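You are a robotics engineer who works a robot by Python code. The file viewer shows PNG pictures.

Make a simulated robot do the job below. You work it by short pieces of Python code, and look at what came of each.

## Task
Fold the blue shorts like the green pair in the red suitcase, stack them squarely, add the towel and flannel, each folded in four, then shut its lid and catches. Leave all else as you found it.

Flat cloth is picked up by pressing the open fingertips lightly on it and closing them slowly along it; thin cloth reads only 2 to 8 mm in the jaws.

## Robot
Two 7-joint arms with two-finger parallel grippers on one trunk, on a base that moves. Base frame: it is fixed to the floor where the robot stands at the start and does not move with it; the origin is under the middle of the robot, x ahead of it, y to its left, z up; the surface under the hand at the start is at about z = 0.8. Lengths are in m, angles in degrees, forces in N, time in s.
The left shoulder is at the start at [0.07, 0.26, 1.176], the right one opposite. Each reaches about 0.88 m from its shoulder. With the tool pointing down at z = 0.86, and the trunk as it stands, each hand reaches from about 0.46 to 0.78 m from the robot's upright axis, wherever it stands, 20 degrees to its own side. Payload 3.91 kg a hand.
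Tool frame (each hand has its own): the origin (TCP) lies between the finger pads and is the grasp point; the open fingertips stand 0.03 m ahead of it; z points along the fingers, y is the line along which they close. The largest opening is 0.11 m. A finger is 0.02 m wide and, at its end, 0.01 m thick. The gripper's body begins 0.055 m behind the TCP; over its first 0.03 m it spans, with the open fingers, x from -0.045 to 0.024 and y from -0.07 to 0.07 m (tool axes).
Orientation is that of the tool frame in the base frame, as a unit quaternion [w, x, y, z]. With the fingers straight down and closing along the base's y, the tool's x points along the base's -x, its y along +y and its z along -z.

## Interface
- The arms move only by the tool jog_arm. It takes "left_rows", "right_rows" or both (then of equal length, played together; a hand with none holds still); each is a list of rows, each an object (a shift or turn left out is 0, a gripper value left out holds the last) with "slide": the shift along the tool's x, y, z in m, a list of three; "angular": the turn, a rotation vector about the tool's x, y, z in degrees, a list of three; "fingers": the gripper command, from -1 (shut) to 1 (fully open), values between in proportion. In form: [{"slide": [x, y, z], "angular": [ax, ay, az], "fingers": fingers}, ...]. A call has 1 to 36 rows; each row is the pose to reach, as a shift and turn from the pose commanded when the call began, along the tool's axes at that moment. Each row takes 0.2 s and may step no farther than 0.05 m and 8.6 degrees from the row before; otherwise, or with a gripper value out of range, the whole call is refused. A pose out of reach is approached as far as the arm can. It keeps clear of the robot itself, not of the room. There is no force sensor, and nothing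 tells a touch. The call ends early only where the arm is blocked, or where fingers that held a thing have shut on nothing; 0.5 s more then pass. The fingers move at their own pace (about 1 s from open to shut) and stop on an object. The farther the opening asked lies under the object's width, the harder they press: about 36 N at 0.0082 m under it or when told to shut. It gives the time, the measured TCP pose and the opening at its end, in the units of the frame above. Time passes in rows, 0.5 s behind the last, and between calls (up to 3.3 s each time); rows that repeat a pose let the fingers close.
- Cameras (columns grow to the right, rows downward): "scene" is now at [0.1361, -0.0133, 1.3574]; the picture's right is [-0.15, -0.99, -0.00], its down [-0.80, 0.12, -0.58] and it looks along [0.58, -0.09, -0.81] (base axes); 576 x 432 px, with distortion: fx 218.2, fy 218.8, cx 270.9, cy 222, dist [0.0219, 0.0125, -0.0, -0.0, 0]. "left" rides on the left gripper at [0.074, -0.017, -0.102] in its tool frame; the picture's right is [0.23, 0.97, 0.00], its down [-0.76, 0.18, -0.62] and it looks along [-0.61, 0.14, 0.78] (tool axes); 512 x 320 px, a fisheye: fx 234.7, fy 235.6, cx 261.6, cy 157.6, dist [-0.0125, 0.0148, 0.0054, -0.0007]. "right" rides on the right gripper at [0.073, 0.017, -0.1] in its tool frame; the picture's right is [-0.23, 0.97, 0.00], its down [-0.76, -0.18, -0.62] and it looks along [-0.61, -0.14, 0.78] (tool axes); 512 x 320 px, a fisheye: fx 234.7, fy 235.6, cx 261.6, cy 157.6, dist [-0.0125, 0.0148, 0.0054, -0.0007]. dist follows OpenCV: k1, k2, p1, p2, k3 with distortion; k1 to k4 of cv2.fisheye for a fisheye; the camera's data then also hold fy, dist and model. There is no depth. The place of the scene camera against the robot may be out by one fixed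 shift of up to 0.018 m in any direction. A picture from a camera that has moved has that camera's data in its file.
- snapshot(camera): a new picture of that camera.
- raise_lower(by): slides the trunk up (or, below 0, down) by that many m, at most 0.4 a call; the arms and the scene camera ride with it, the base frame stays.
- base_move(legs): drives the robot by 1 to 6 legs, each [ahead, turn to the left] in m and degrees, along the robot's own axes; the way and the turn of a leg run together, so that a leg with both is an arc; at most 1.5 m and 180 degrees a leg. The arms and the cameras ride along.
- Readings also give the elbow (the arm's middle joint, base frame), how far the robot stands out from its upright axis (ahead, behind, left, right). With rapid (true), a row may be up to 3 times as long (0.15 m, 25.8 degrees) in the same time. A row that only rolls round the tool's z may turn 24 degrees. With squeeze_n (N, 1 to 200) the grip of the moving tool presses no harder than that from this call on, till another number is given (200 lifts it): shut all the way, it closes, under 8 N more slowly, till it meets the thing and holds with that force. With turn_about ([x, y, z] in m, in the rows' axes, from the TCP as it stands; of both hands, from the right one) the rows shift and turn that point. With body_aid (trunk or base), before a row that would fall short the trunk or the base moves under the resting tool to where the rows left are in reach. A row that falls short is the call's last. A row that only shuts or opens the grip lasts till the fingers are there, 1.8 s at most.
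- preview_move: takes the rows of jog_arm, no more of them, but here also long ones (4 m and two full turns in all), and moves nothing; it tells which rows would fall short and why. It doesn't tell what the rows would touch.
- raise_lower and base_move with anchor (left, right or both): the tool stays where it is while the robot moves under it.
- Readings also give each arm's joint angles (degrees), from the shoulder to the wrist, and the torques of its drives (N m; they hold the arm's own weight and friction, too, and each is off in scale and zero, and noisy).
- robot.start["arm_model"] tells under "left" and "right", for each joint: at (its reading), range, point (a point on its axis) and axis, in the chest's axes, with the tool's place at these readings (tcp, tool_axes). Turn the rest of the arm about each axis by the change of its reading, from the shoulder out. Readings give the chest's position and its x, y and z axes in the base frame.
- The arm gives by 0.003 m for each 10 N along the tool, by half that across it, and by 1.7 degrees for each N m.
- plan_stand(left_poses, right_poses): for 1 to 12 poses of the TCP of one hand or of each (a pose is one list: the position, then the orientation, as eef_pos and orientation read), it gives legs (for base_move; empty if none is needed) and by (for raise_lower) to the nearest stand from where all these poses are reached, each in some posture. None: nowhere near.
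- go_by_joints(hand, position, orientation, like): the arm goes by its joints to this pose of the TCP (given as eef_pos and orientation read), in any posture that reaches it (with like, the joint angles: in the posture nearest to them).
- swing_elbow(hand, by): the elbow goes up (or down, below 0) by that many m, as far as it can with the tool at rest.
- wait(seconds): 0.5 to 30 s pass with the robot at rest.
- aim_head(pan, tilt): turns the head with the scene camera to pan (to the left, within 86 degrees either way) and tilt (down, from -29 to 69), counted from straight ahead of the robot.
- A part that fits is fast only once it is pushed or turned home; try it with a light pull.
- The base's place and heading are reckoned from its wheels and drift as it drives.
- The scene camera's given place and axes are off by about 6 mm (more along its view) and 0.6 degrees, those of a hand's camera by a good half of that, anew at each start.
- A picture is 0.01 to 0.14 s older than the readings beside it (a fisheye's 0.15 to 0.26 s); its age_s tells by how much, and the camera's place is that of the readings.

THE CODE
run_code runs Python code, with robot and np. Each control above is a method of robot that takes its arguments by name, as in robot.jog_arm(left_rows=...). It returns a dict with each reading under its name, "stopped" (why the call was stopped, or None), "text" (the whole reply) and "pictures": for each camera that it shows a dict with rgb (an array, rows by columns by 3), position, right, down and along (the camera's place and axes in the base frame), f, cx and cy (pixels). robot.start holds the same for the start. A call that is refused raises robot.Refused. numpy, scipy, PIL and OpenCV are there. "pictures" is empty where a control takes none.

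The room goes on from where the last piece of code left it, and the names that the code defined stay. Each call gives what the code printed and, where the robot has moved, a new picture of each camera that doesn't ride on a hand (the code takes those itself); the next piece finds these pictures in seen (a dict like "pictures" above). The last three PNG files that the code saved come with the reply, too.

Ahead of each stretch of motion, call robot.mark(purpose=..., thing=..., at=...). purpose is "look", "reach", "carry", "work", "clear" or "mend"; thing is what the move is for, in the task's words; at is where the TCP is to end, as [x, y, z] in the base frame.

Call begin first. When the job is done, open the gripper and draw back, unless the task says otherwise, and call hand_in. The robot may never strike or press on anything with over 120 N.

Request:
begin()

```text
The code runs in /workdir/runs/start0.
clock: 0.0
left_eef_pos: [0.3838, -0.0511, 1.0321]
left_orientation: [0.0, 0.0, 1.0, 0.001]
left_gripper_width: 0.1098
left_joint angles: [133.7, -10.4, -115.5, 109.6, -43.8, 29.8, -147.3]
left_joint torques: [15.87, 5.9, 5.5, -4.98, 0.06, 0.06, 0.26]
left_elbow: [0.345, 0.164, 1.42]
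right_eef_pos: [0.3207, -0.4694, 0.968]
right_orientation: [0.0, -0.001, 1.0, 0.0]
right_gripper_width: 0.1098
right_joint angles: [-17.4, 112.3, 11.3, 135.5, -69.7, 9.6, 142.7]
right_joint torques: [9.32, 15.37, 6.57, -1.1, -0.24, 0.06, 0.22]
right_elbow: [0.144, -0.608, 1.309]
trunk travel left (down, up): [-0.686, 0.254]
robot x, y, heading: [-0.0025, -0.0005, -0.0]
stands out: [0.44, 0.28, 0.33, 0.69]
chest position: [0.0001, -0.0003, 1.1757]
chest axes: [[1.0, 0.0, -0.0001], [0.0, 1.0, 0.0003], [0.0001, -0.0003, 1.0]]
head pan, tilt: [-8.6, 54.2]
at 0 s; pictures: scene
```

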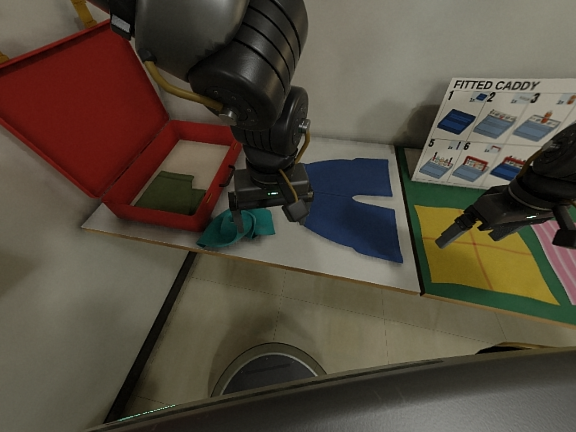

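```python
import numpy as np, cv2
from PIL import Image
print(robot.start.keys())
print(robot.start['text'])
print(robot.start['arm_model'])
def save(pic,name,scale=2):
    im=Image.fromarray(pic['rgb']); im=im.resize((im.width*scale,im.height*scale),Image.LANCZOS); im.save(name)
for c in ['scene','left','right']:
    r=robot.snapshot(camera=c)
    p=r['pictures'][c]
    print(c,{k:v for k,v in p.items() if k!='rgb'})
    save(p,c+'.png',3 if c=='scene' else 2)
```

```text
dict_keys(['stopped', 'text', 'clock', 'left_eef_pos', 'left_orientation', 'left_gripper_width', 'left_joint angles', 'left_joint torques', 'left_elbow', 'right_eef_pos', 'right_orientation', 'right_gripper_width', 'right_joint angles', 'right_joint torques', 'right_elbow', 'trunk travel left (down, up)', 'robot x, y, heading', 'stands out', 'chest position', 'chest axes', 'head pan, tilt', 'pictures', 'arm_model'])
clock: 0.0
left_eef_pos: [0.3838, -0.0511, 1.0321]
left_orientation: [0.0, 0.0, 1.0, 0.001]
left_gripper_width: 0.1098
left_joint angles: [133.7, -10.4, -115.5, 109.6, -43.8, 29.8, -147.3]
left_joint torques: [15.87, 5.9, 5.5, -4.98, 0.06, 0.06, 0.26]
left_elbow: [0.345, 0.164, 1.42]
right_eef_pos: [0.3207, -0.4694, 0.968]
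right_orientation: [0.0, -0.001, 1.0, 0.0]
right_gripper_width: 0.1098
right_joint angles: [-17.4, 112.3, 11.3, 135.5, -69.7, 9.6, 142.7]
right_joint torques: [9.32, 15.37, 6.57, -1.1, -0.24, 0.06, 0.22]
right_elbow: [0.144, -0.608, 1.309]
trunk travel left (down, up): [-0.686, 0.254]
robot x, y, heading: [-0.0025, -0.0005, -0.0]
stands out: [0.44, 0.28, 0.33, 0.69]
chest position: [0.0001, -0.0003, 1.1757]
chest axes: [[1.0, 0.0, -0.0001], [0.0, 1.0, 0.0003], [0.0001, -0.0003, 1.0]]
head pan, tilt: [-8.6, 54.2]
{'left': {'at': [133.66, -10.4, -115.47, 109.63, -43.77, 29.83, -147.33], 'range': [[-66.0, 170.0], [-23.0, 147.0], [-147.0, 147.0], [2.0, 144.0], [-84.0, 84.0], [-115.0, 115.0], [-172.0, 172.0]], 'point': [[0.0699, 0.1881, 0.0], [0.0699, 0.2605, 0.0], [0.1506, 0.24, 0.0771], [0.3446, 0.1647, 0.2439], [0.3509, -0.0299, 0.1138], [0.3834, -0.0507, 0.0466], [0.3834, -0.0506, -0.0084]], 'axis': [[0.0, -1.0, 0.0003], [-0.6905, 0.0002, 0.7234], [-0.7115, 0.1804, -0.6792], [0.6795, 0.4227, -0.5996], [-0.7302, 0.4683, -0.4975], [0.5395, 0.842, 0.0007], [-0.0005, -0.0006, 1.0]], 'slides': [False, False, False, False, False, False, False], 'tcp': [0.3835, -0.0506, -0.1434], 'tool_axes': [[-1.0, -0.0004, -0.0005], [-0.0004, 1.0, 0.0006], [0.0005, 0.0006, -1.0]]}, 'right': {'at': [-17.4, 112.26, 11.28, 135.5, -69.67, 9.63, 142.74], 'range': [[-66.0, 170.0], [-23.0, 147.0], [-147.0, 147.0], [2.0, 144.0], [-84.0, 84.0], [-115.0, 115.0], [-172.0, 172.0]], 'point': [[0.0699, -0.1875, 0.0001], [0.0699, -0.2598, 0.0002], [0.0827, -0.3649, 0.0412], [0.1434, -0.6077, 0.1333], [0.31, -0.461, 0.0591], [0.3204, -0.4688, -0.0174], [0.3204, -0.4688, -0.0724]], 'axis': [[0.0, -1.0, 0.0003], [-0.9543, 0.0001, 0.2989], [0.1132, -0.9254, 0.3618], [0.0846, 0.3718, 0.9245], [0.7854, -0.5958, 0.1678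], [0.6044, 0.7967, 0.0001], [0.0004, -0.0002, -1.0]], 'slides': [False, False, False, False, False, False, False], 'tcp': [0.3205, -0.4689, -0.2074], 'tool_axes': [[-1.0, -0.0014, -0.0004], [-0.0014, 1.0, -0.0002], [0.0004, -0.0002, -1.0]]}}
scene {'position': array([ 0.1361, -0.0133,  1.3574]), 'right': array([-1.488e-01, -9.889e-01, -2.000e-04]), 'down': array([-0.8023,  0.1208, -0.5845]), 'along': array([ 0.5781, -0.0868, -0.8114]), 'f': 218.2, 'cx': 270.9, 'cy': 222.0, 'fy': 218.8, 'dist': array([ 0.0219,  0.0125, -0.    , -0.    ,  0.    ]), 'model': 'radial', 'age_s': 0.039}
left {'position': array([ 0.3098, -0.0682,  1.1337]), 'right': array([-2.266e-01,  9.740e-01, -9.000e-04]), 'down': array([0.7606, 0.1775, 0.6245]), 'along': array([ 0.6084,  0.1408, -0.781 ]), 'f': 234.7, 'cx': 261.6, 'cy': 157.6, 'fy': 235.6, 'dist': array([-0.0125,  0.0148,  0.0054, -0.0007]), 'model': 'fisheye', 'age_s': 0.213}
right {'position': array([ 0.2481, -0.4521,  1.0688]), 'right': array([ 2.267e-01,  9.740e-01, -9.000e-04]), 'down': array([ 0.7607, -0.1765,  0.6248]), 'along': array([ 0.6083, -0.1424, -0.7808]), 'f': 234.7, 'cx': 261.6, 'cy': 157.6, 'fy': 235.6, 'dist': array([-0.0125,  0.0148,  0.0054, -0.0007]), 'model': 'fisheye', 'age_s': 0.198}
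at 0 s; pictures: scene.png, left.png, right.png
```

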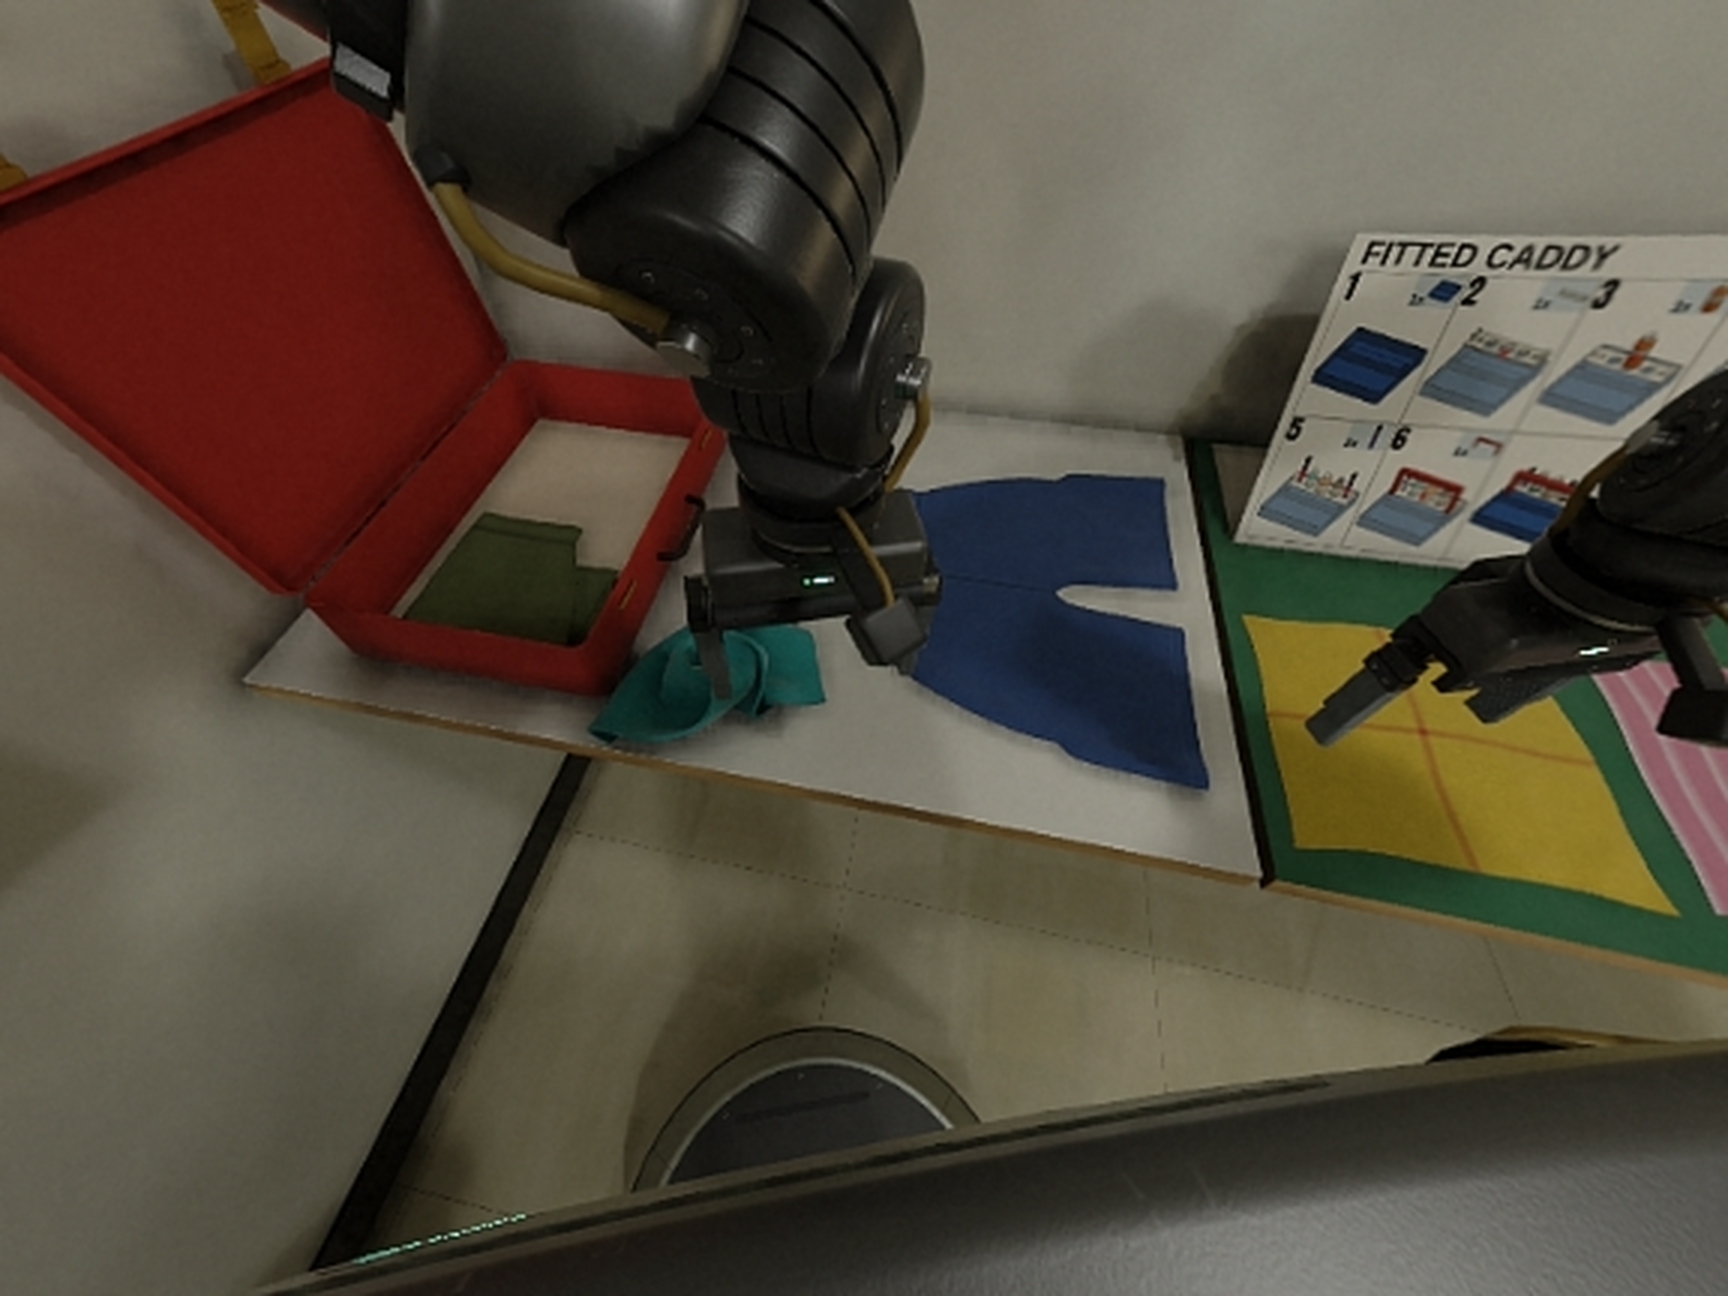

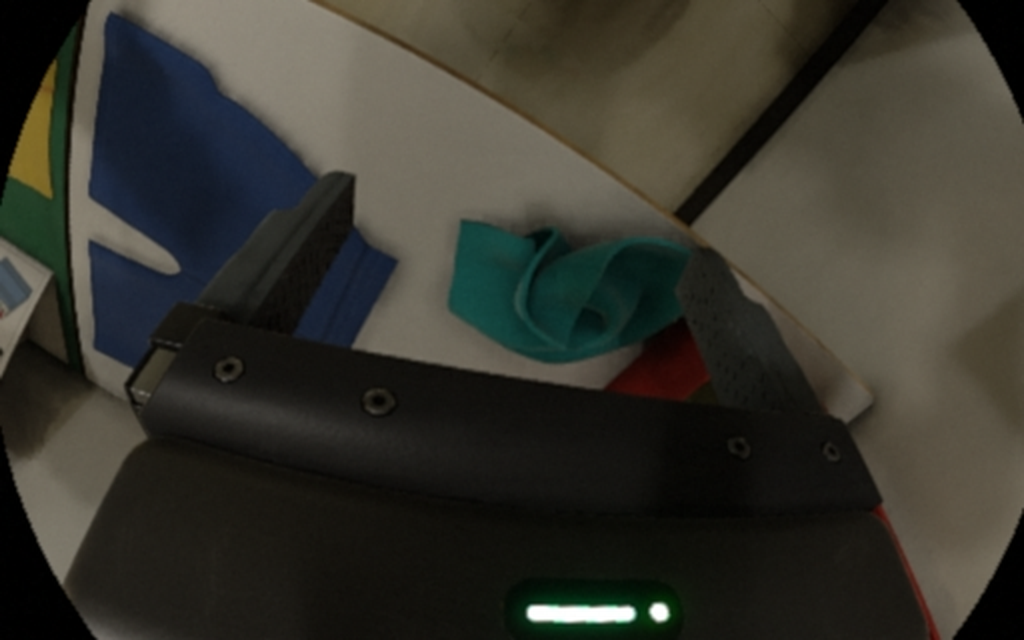

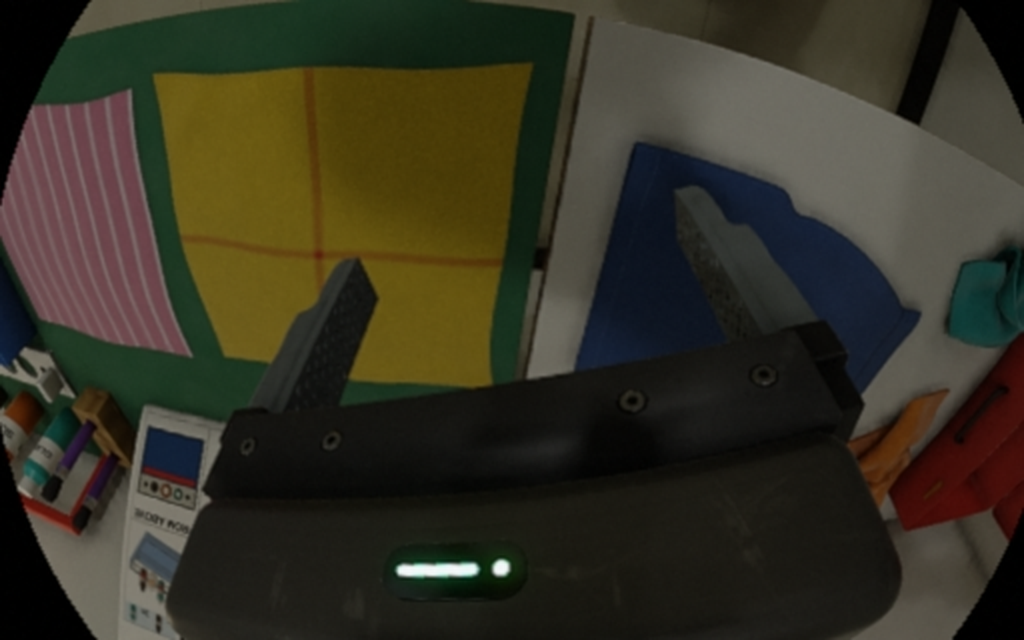

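```python
from scipy.spatial.transform import Rotation as R, Slerp
def K(p): return np.array([[p['f'],0,p['cx']],[0,p['fy'],p['cy']],[0,0,1.]])
def Rc(p): return np.stack([p['right'],p['down'],p['along']],1)
def ray(p,uv):
    uv=np.array(uv,float).reshape(-1,1,2)
    if p['model']=='fisheye':
        x=(uv[:,0,0]-p['cx'])/p['f']; y=(uv[:,0,1]-p['cy'])/p['fy']
        td=np.hypot(x,y); t=td.copy(); k=p['dist']
        for i in range(20):
            t=td/(1+k[0]*t**2+k[1]*t**4+k[2]*t**6+k[3]*t**8)
        s=np.sin(t)/np.maximum(td,1e-9)
        d=np.c_[x*s,y*s,np.cos(t)]
    else:
        n=cv2.undistortPoints(uv,K(p),np.array(p['dist'],float)).reshape(-1,2)
        d=np.c_[n,np.ones(len(n))]
    d=d@Rc(p).T
    return d/np.linalg.norm(d,axis=1,keepdims=True)
def onz(p,uv,z):
    d=ray(p,uv); t=(z-p['position'][2])/d[:,2]
    return p['position']+d*t[:,None]
def proj(p,P):
    P=np.array(P,float).reshape(-1,3); c=(P-p['position'])@Rc(p)
    if p['model']=='fisheye':
        r=np.hypot(c[:,0],c[:,1]); t=np.arctan2(r,c[:,2]); k=p['dist']
        td=t*(1+k[0]*t**2+k[1]*t**4+k[2]*t**6+k[3]*t**8)
        s=td/np.maximum(r,1e-9)
        uv=np.c_[p['cx']+p['f']*c[:,0]*s,p['cy']+p['fy']*c[:,1]*s]
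        uv[t>1.5]=-1e4
    else:
        zz=np.maximum(c[:,2],1e-6); x=c[:,0]/zz; y=c[:,1]/zz; r2=x*x+y*y; k=p['dist']
        s=1+k[0]*r2+k[1]*r2*r2
        uv=np.c_[p['cx']+p['f']*x*s,p['cy']+p['fy']*y*s]
        uv[c[:,2]<0.02]=-1e4
    return uv
def tri(obs):
    A=np.zeros((3,3)); b=np.zeros(3); L=[]
    for p,uv in obs:
        d=ray(p,[uv])[0]; M=np.eye(3)-np.outer(d,d); A+=M; b+=M@p['position']; L.append((M,p['position']))
    X=np.linalg.solve(A,b)
    return X,[round(float(np.linalg.norm(M@(X-o))),4) for M,o in L]
def ortho(p,name,x0,x1,y0,y1,z,res=0.001,gain=1.4,grid=0.05,marks=None):
    xs=np.arange(x1,x0,-res); ys=np.arange(y1,y0,-res)
    X,Y=np.meshgrid(xs,ys,indexing='ij')
    uv=proj(p,np.c_[X.ravel(),Y.ravel(),np.full(X.size,z)]).astype(np.float32)
    im=cv2.remap(p['rgb'],uv[:,0].reshape(X.shape),uv[:,1].reshape(X.shape),cv2.INTER_CUBIC)
    im=np.clip(im.astype(float)*gain,0,255).astype(np.uint8)
    raw=im.copy()
    if grid:
        ov=im.copy()
        for x in np.arange(np.ceil(x0/grid)*grid,x1,grid):
            r=int(round((x1-x)/res)); cv2.line(ov,(0,r),(im.shape[1],r),(255,255,255),1)
        for y in np.arange(np.ceil(y0/grid)*grid,y1,grid):
            c=int(round((y1-y)/res)); cv2.line(ov,(c,0),(c,im.shape[0]),(255,255,255),1)
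        im=cv2.addWeighted(ov,0.3,im,0.7,0)
        for x in np.arange(np.ceil(x0/grid)*grid,x1,grid):
            r=int(round((x1-x)/res)); cv2.putText(im,'%.2f'%x,(2,r-2),0,0.4,(255,255,0),1)
        for y in np.arange(np.ceil(y0/grid)*grid,y1,grid):
            c=int(round((y1-y)/res)); cv2.putText(im,'%.2f'%y,(c+2,12),0,0.4,(255,255,0),1)
    if marks is not None:
        for m in marks:
            cv2.circle(im,(int(round((y1-m[1])/res)),int(round((x1-m[0])/res))),4,(255,0,255),1)
    if name: Image.fromarray(im).save(name)
    return raw
def crop(p,name,u0,v0,u1,v1,s=5,gain=1.4,marks=None):
    im=np.clip(p['rgb'][v0:v1,u0:u1].astype(float)*gain,0,255).astype(np.uint8)
    im=cv2.resize(im,None,fx=s,fy=s,interpolation=cv2.INTER_CUBIC)
    st=10 if s>=5 else 20
    for u in range(int(np.ceil(u0/st))*st,u1,st):
        c=int((u-u0+0.5)*s); cv2.line(im,(c,0),(c,6),(255,255,0),1); cv2.putText(im,str(u),(c-10,18),0,0.35,(255,255,0),1)
    for v in range(int(np.ceil(v0/st))*st,v1,st):
        r=int((v-v0+0.5)*s); cv2.line(im,(0,r),(6,r),(255,255,0),1); cv2.putText(im,str(v),(8,r+4),0,0.35,(255,255,0),1)
    if marks is not None:
        for uv in proj(p,marks):
            cv2.circle(im,(int((uv[0]-u0+0.5)*s),int((uv[1]-v0+0.5)*s)),3,(0,255,255),1)
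    Image.fromarray(im).save(name)
def snap(c): return robot.snapshot(camera=c)['pictures'][c]
S0=snap('scene'); L0=snap('left'); R0=snap('right')
robot.mark(purpose='look',thing='towel and flannel',at=[0.3207,-0.4694,0.968])
r=robot.aim_head(pan=-55,tilt=45)
S1=snap('scene'); save(S1,'s1.png',3)
ortho(S0,'o0.png',0.1,0.9,-0.9,0.7,0.8,res=0.001)
ortho(R0,'o1.png',0.1,0.9,-1.2,0.4,0.8,res=0.001)
```

```text
at 2 s; pictures: scene, s1.png, o0.png, o1.png
```

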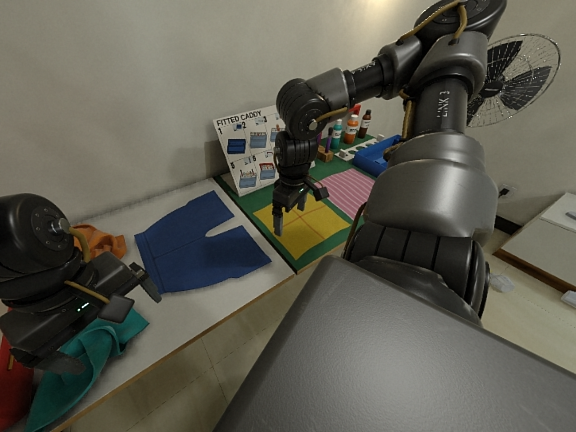

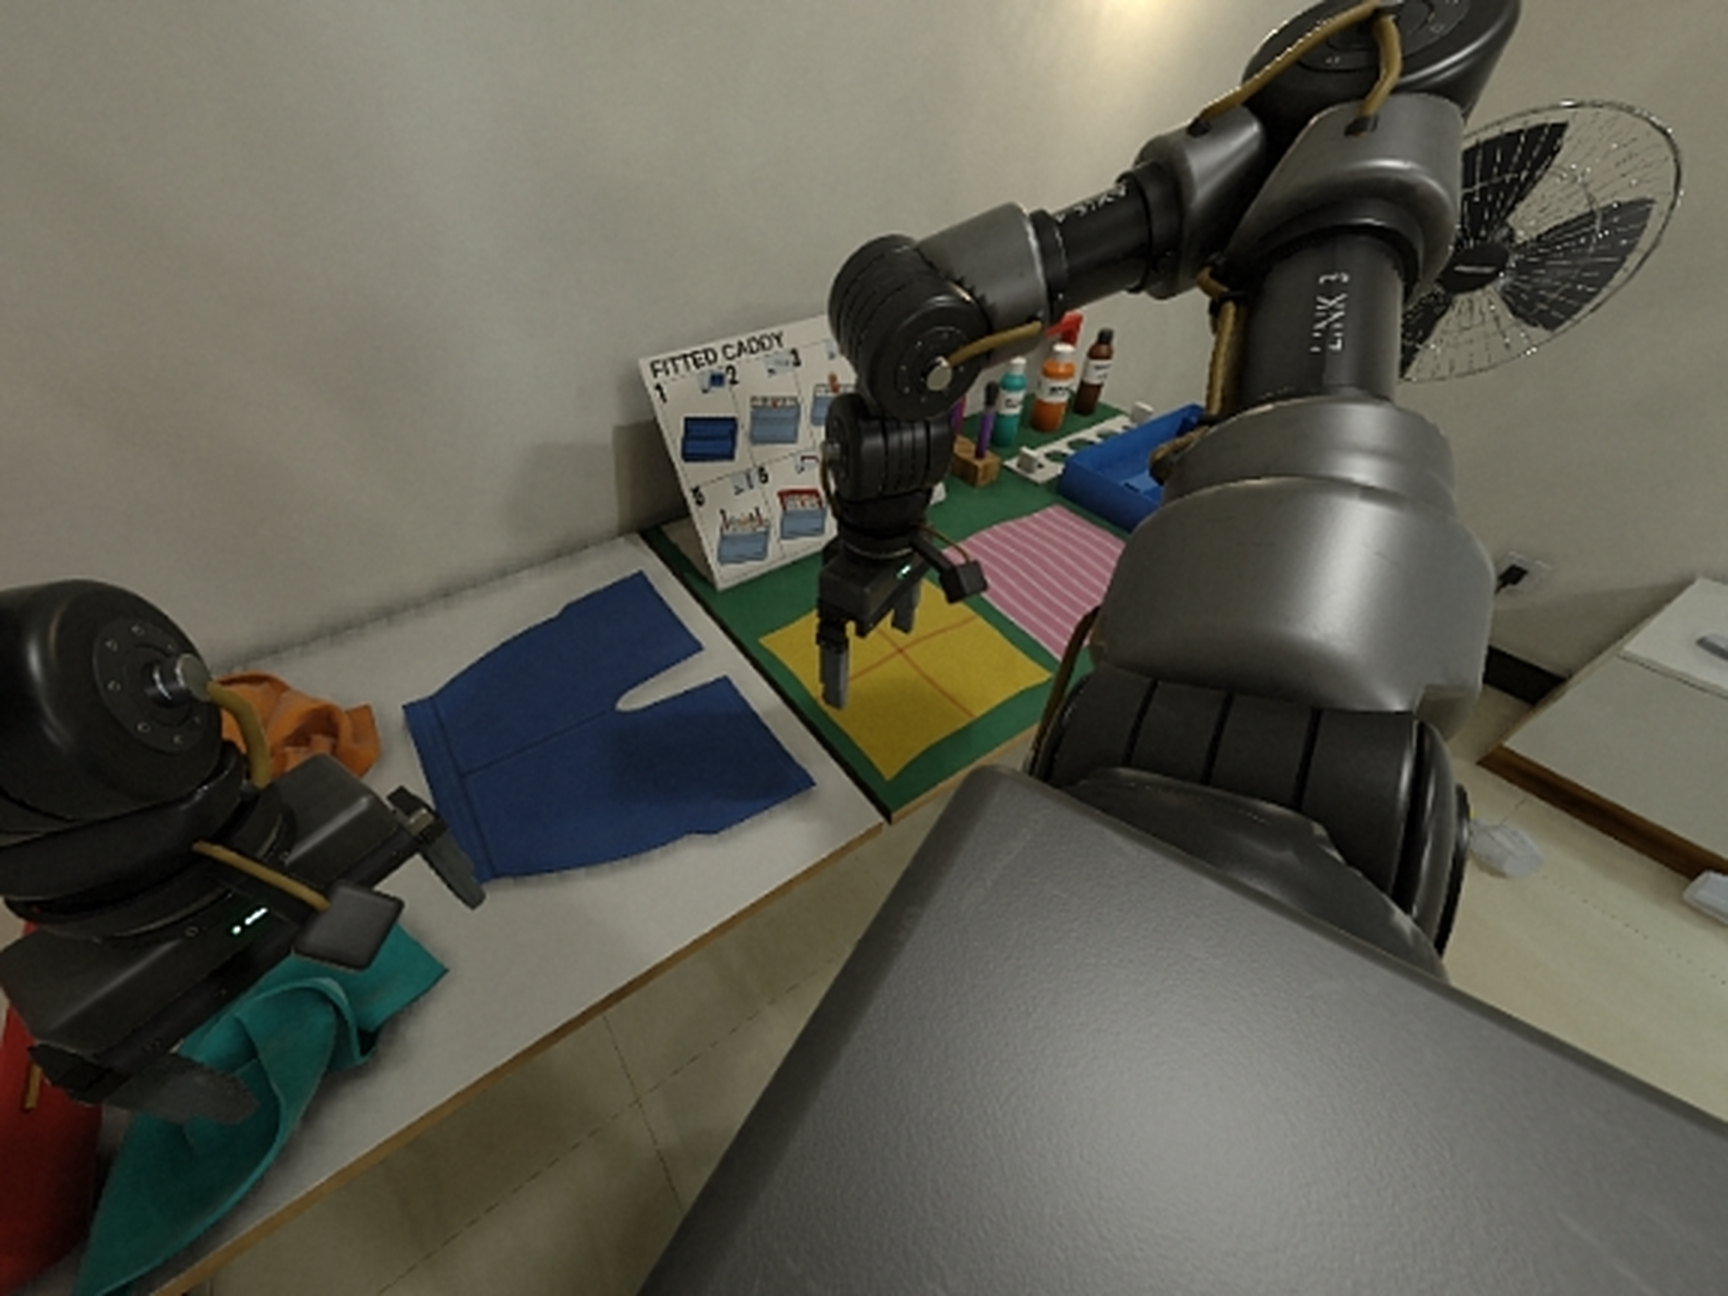

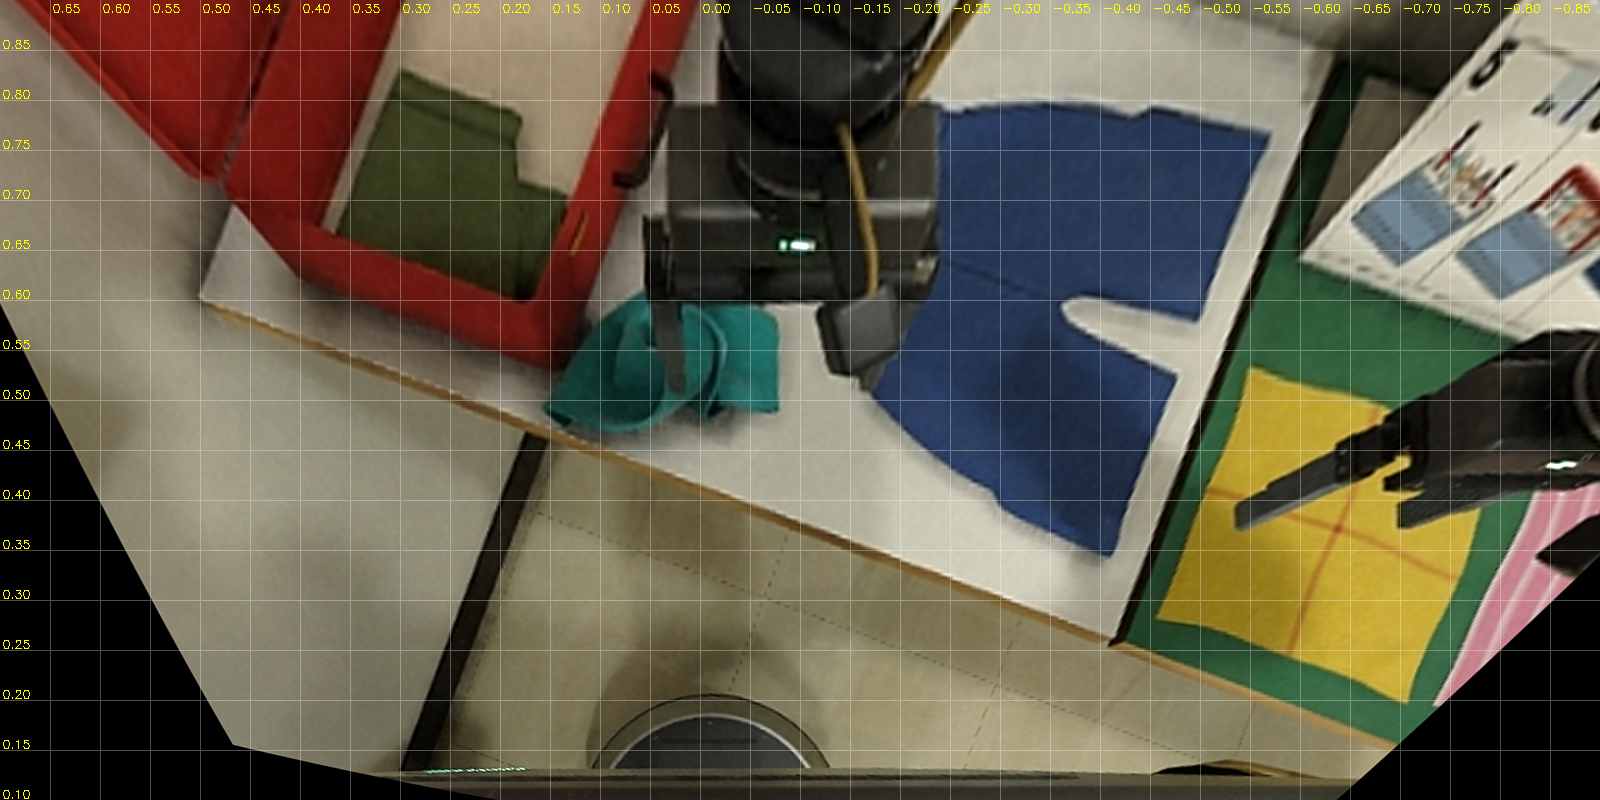

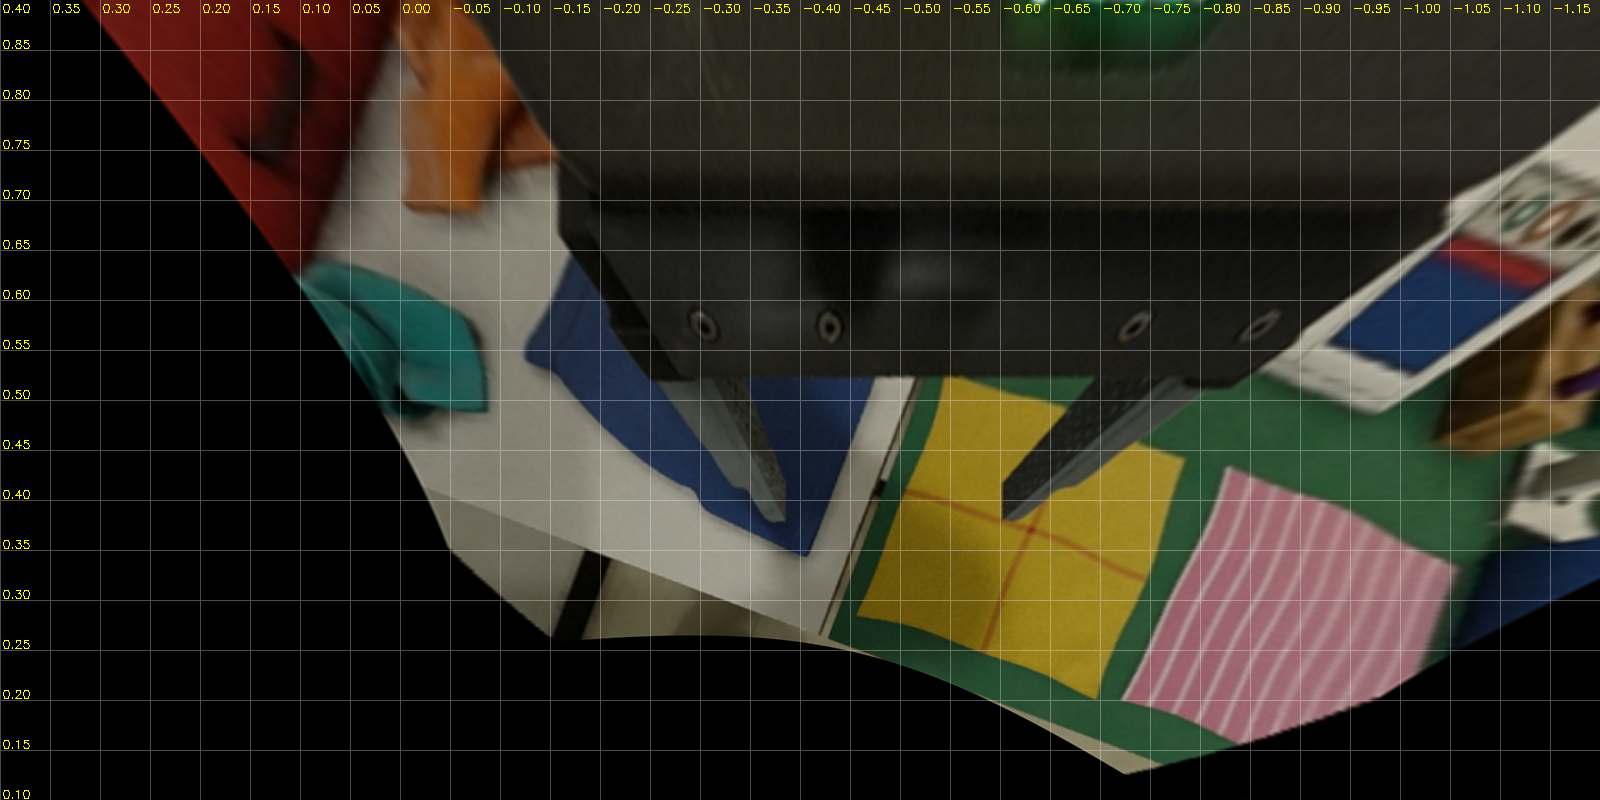

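```python
robot.mark(purpose='look',thing='green pair in the red suitcase',at=[0.3838,-0.0511,1.0321])
r=robot.aim_head(pan=22,tilt=35)
S2=snap('scene'); save(S2,'s2.png',3)
print({k:v for k,v in S2.items() if k!='rgb'})
crop(S1,'c1.png',0,200,170,432,s=5)
crop(S0,'c0.png',100,140,290,260,s=8)
```

```text
{'position': array([0.1499, 0.0399, 1.3901]), 'right': array([ 3.741e-01, -9.274e-01, -3.000e-04]), 'down': array([-0.5335, -0.2149, -0.818 ]), 'along': array([ 0.7586,  0.3062, -0.5752]), 'f': 218.2, 'cx': 270.9, 'cy': 222.0, 'fy': 218.8, 'dist': array([ 0.0219,  0.0125, -0.    , -0.    ,  0.    ]), 'model': 'radial', 'age_s': 0.028}
at 3 s; pictures: scene, s2.png, c1.png, c0.png
```

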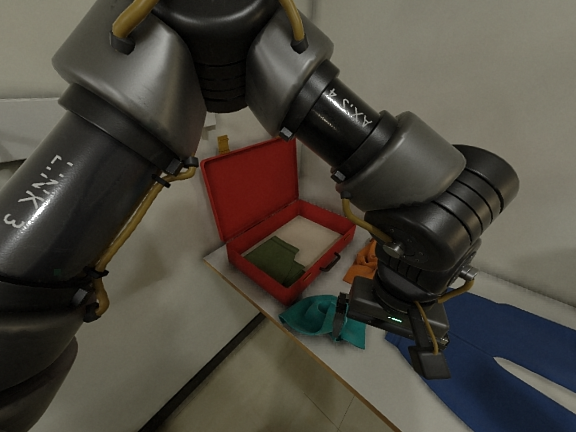

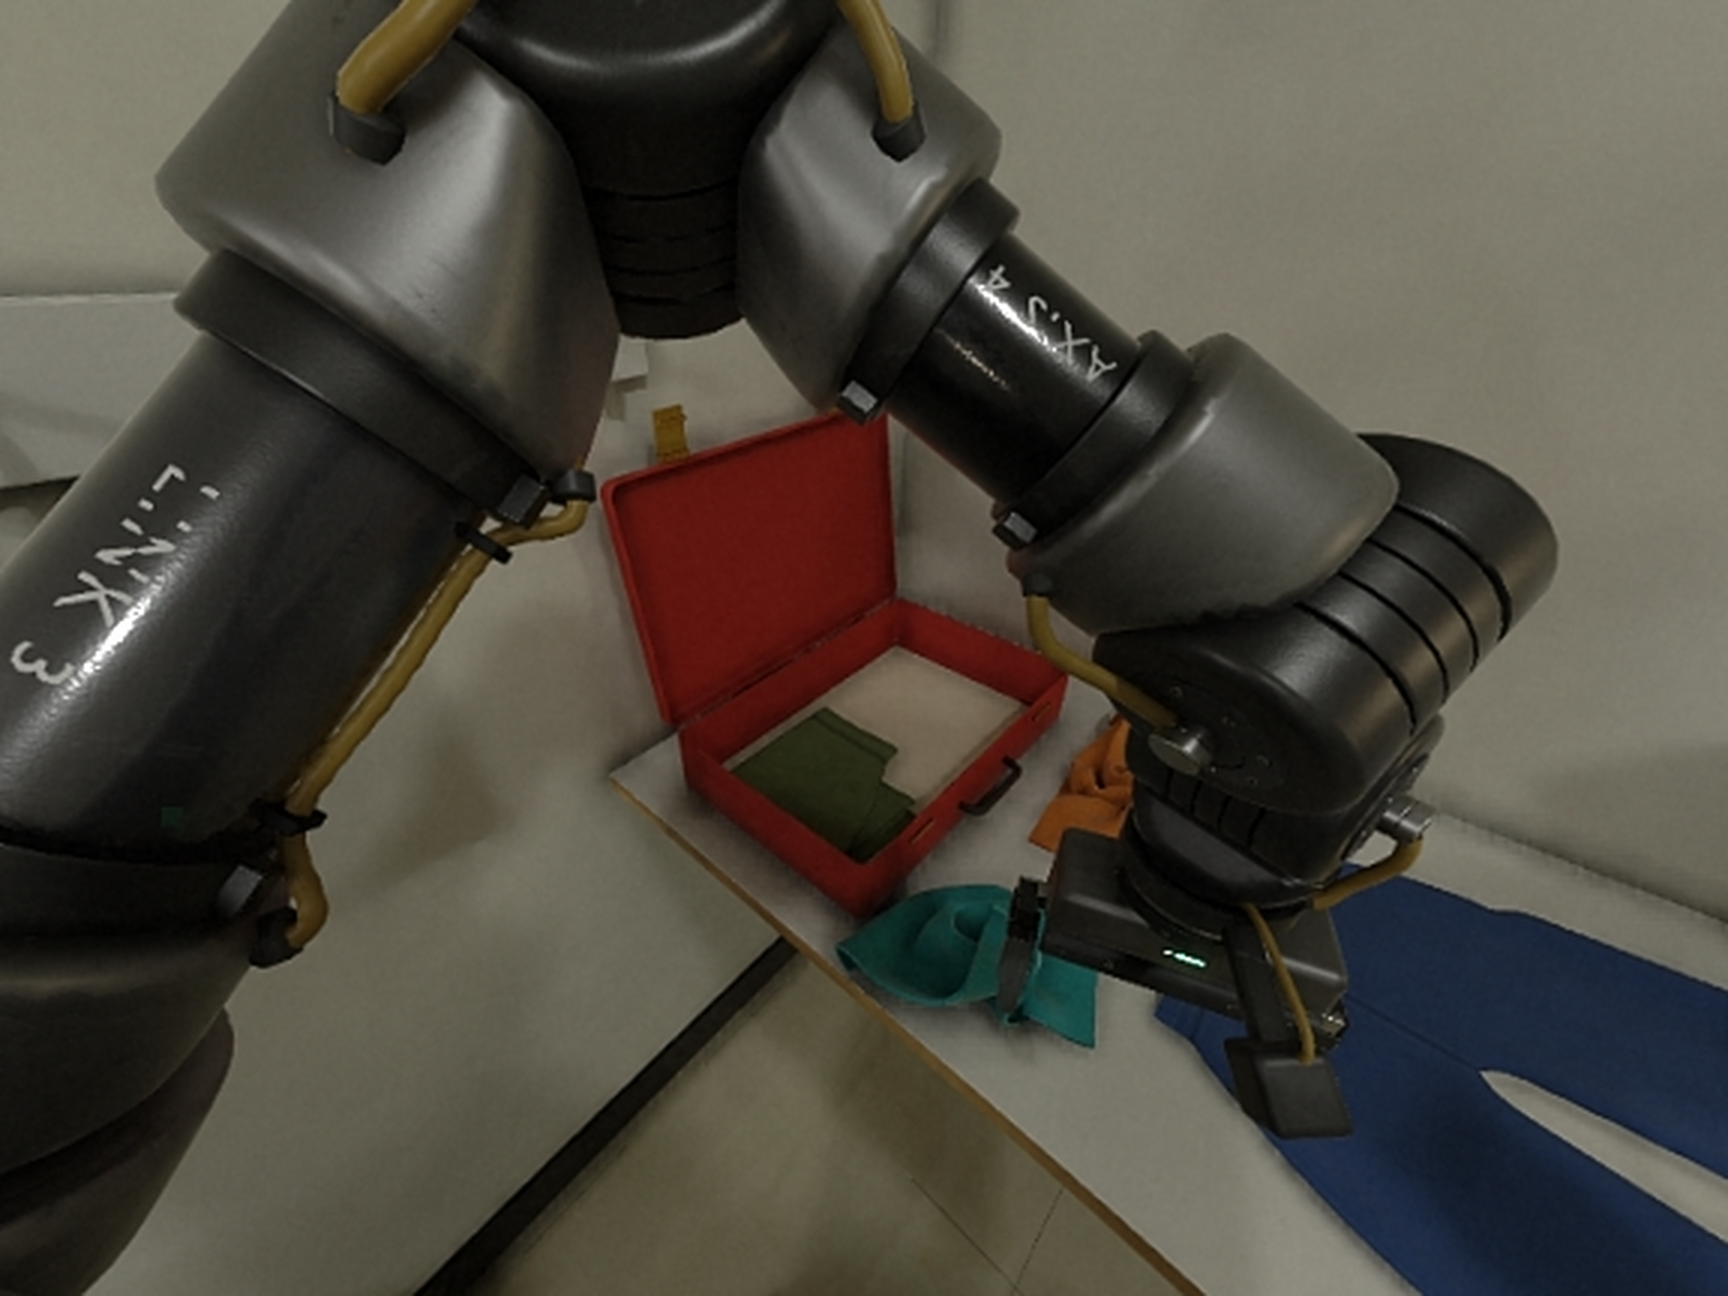

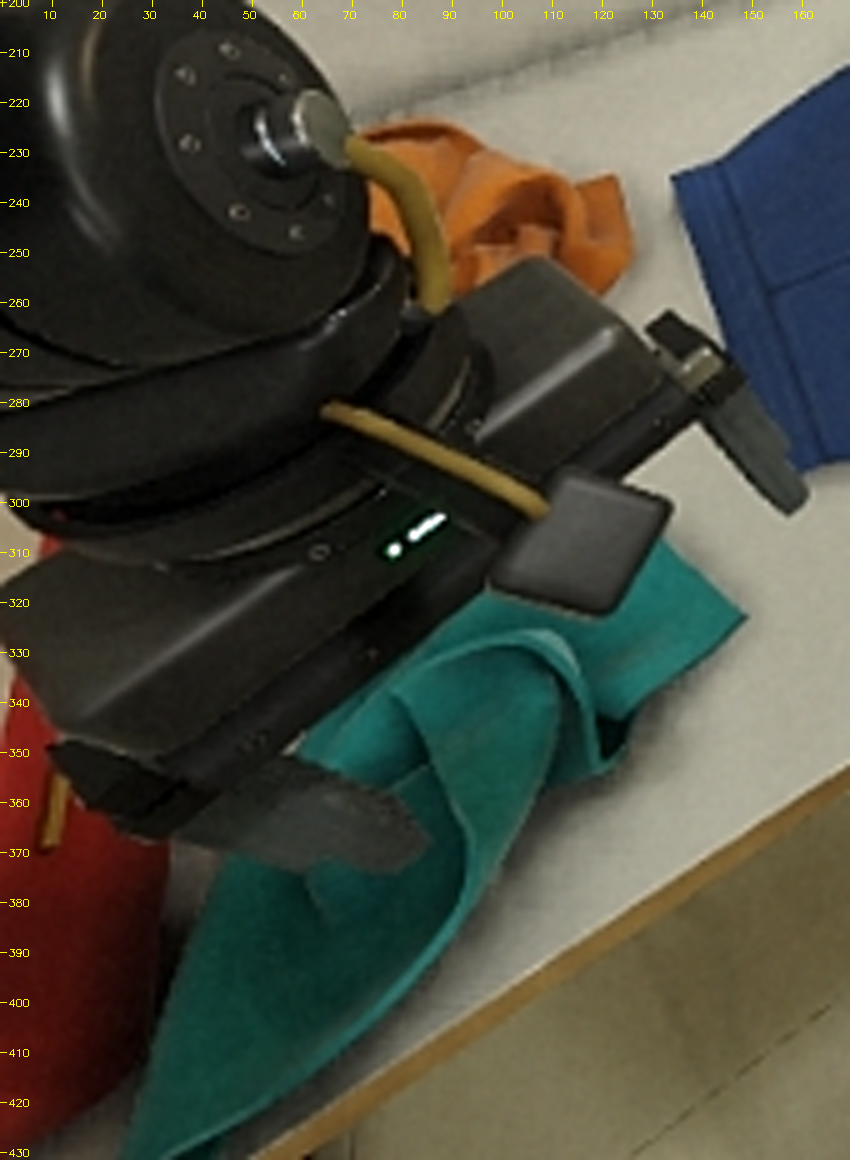

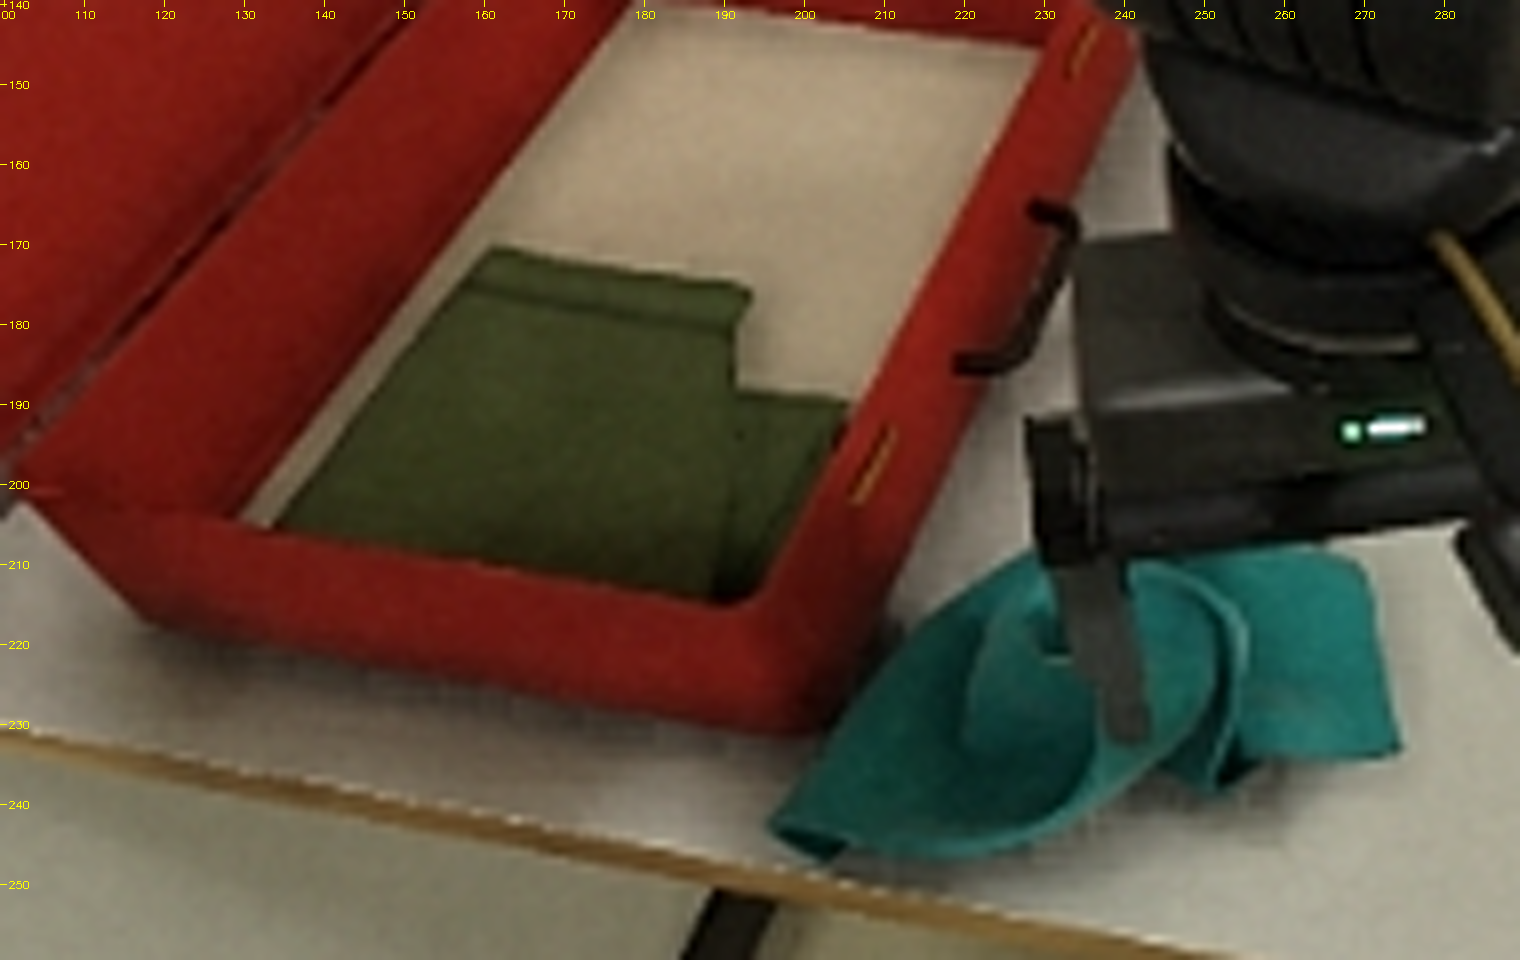

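```python
crop(S2,'a.png',190,120,400,360,s=5)
crop(S0,'b.png',280,140,576,320,s=5)
crop(R0,'c.png',50,0,512,280,s=3)
```

```text
at 3 s; pictures: a.png, b.png, c.png
```

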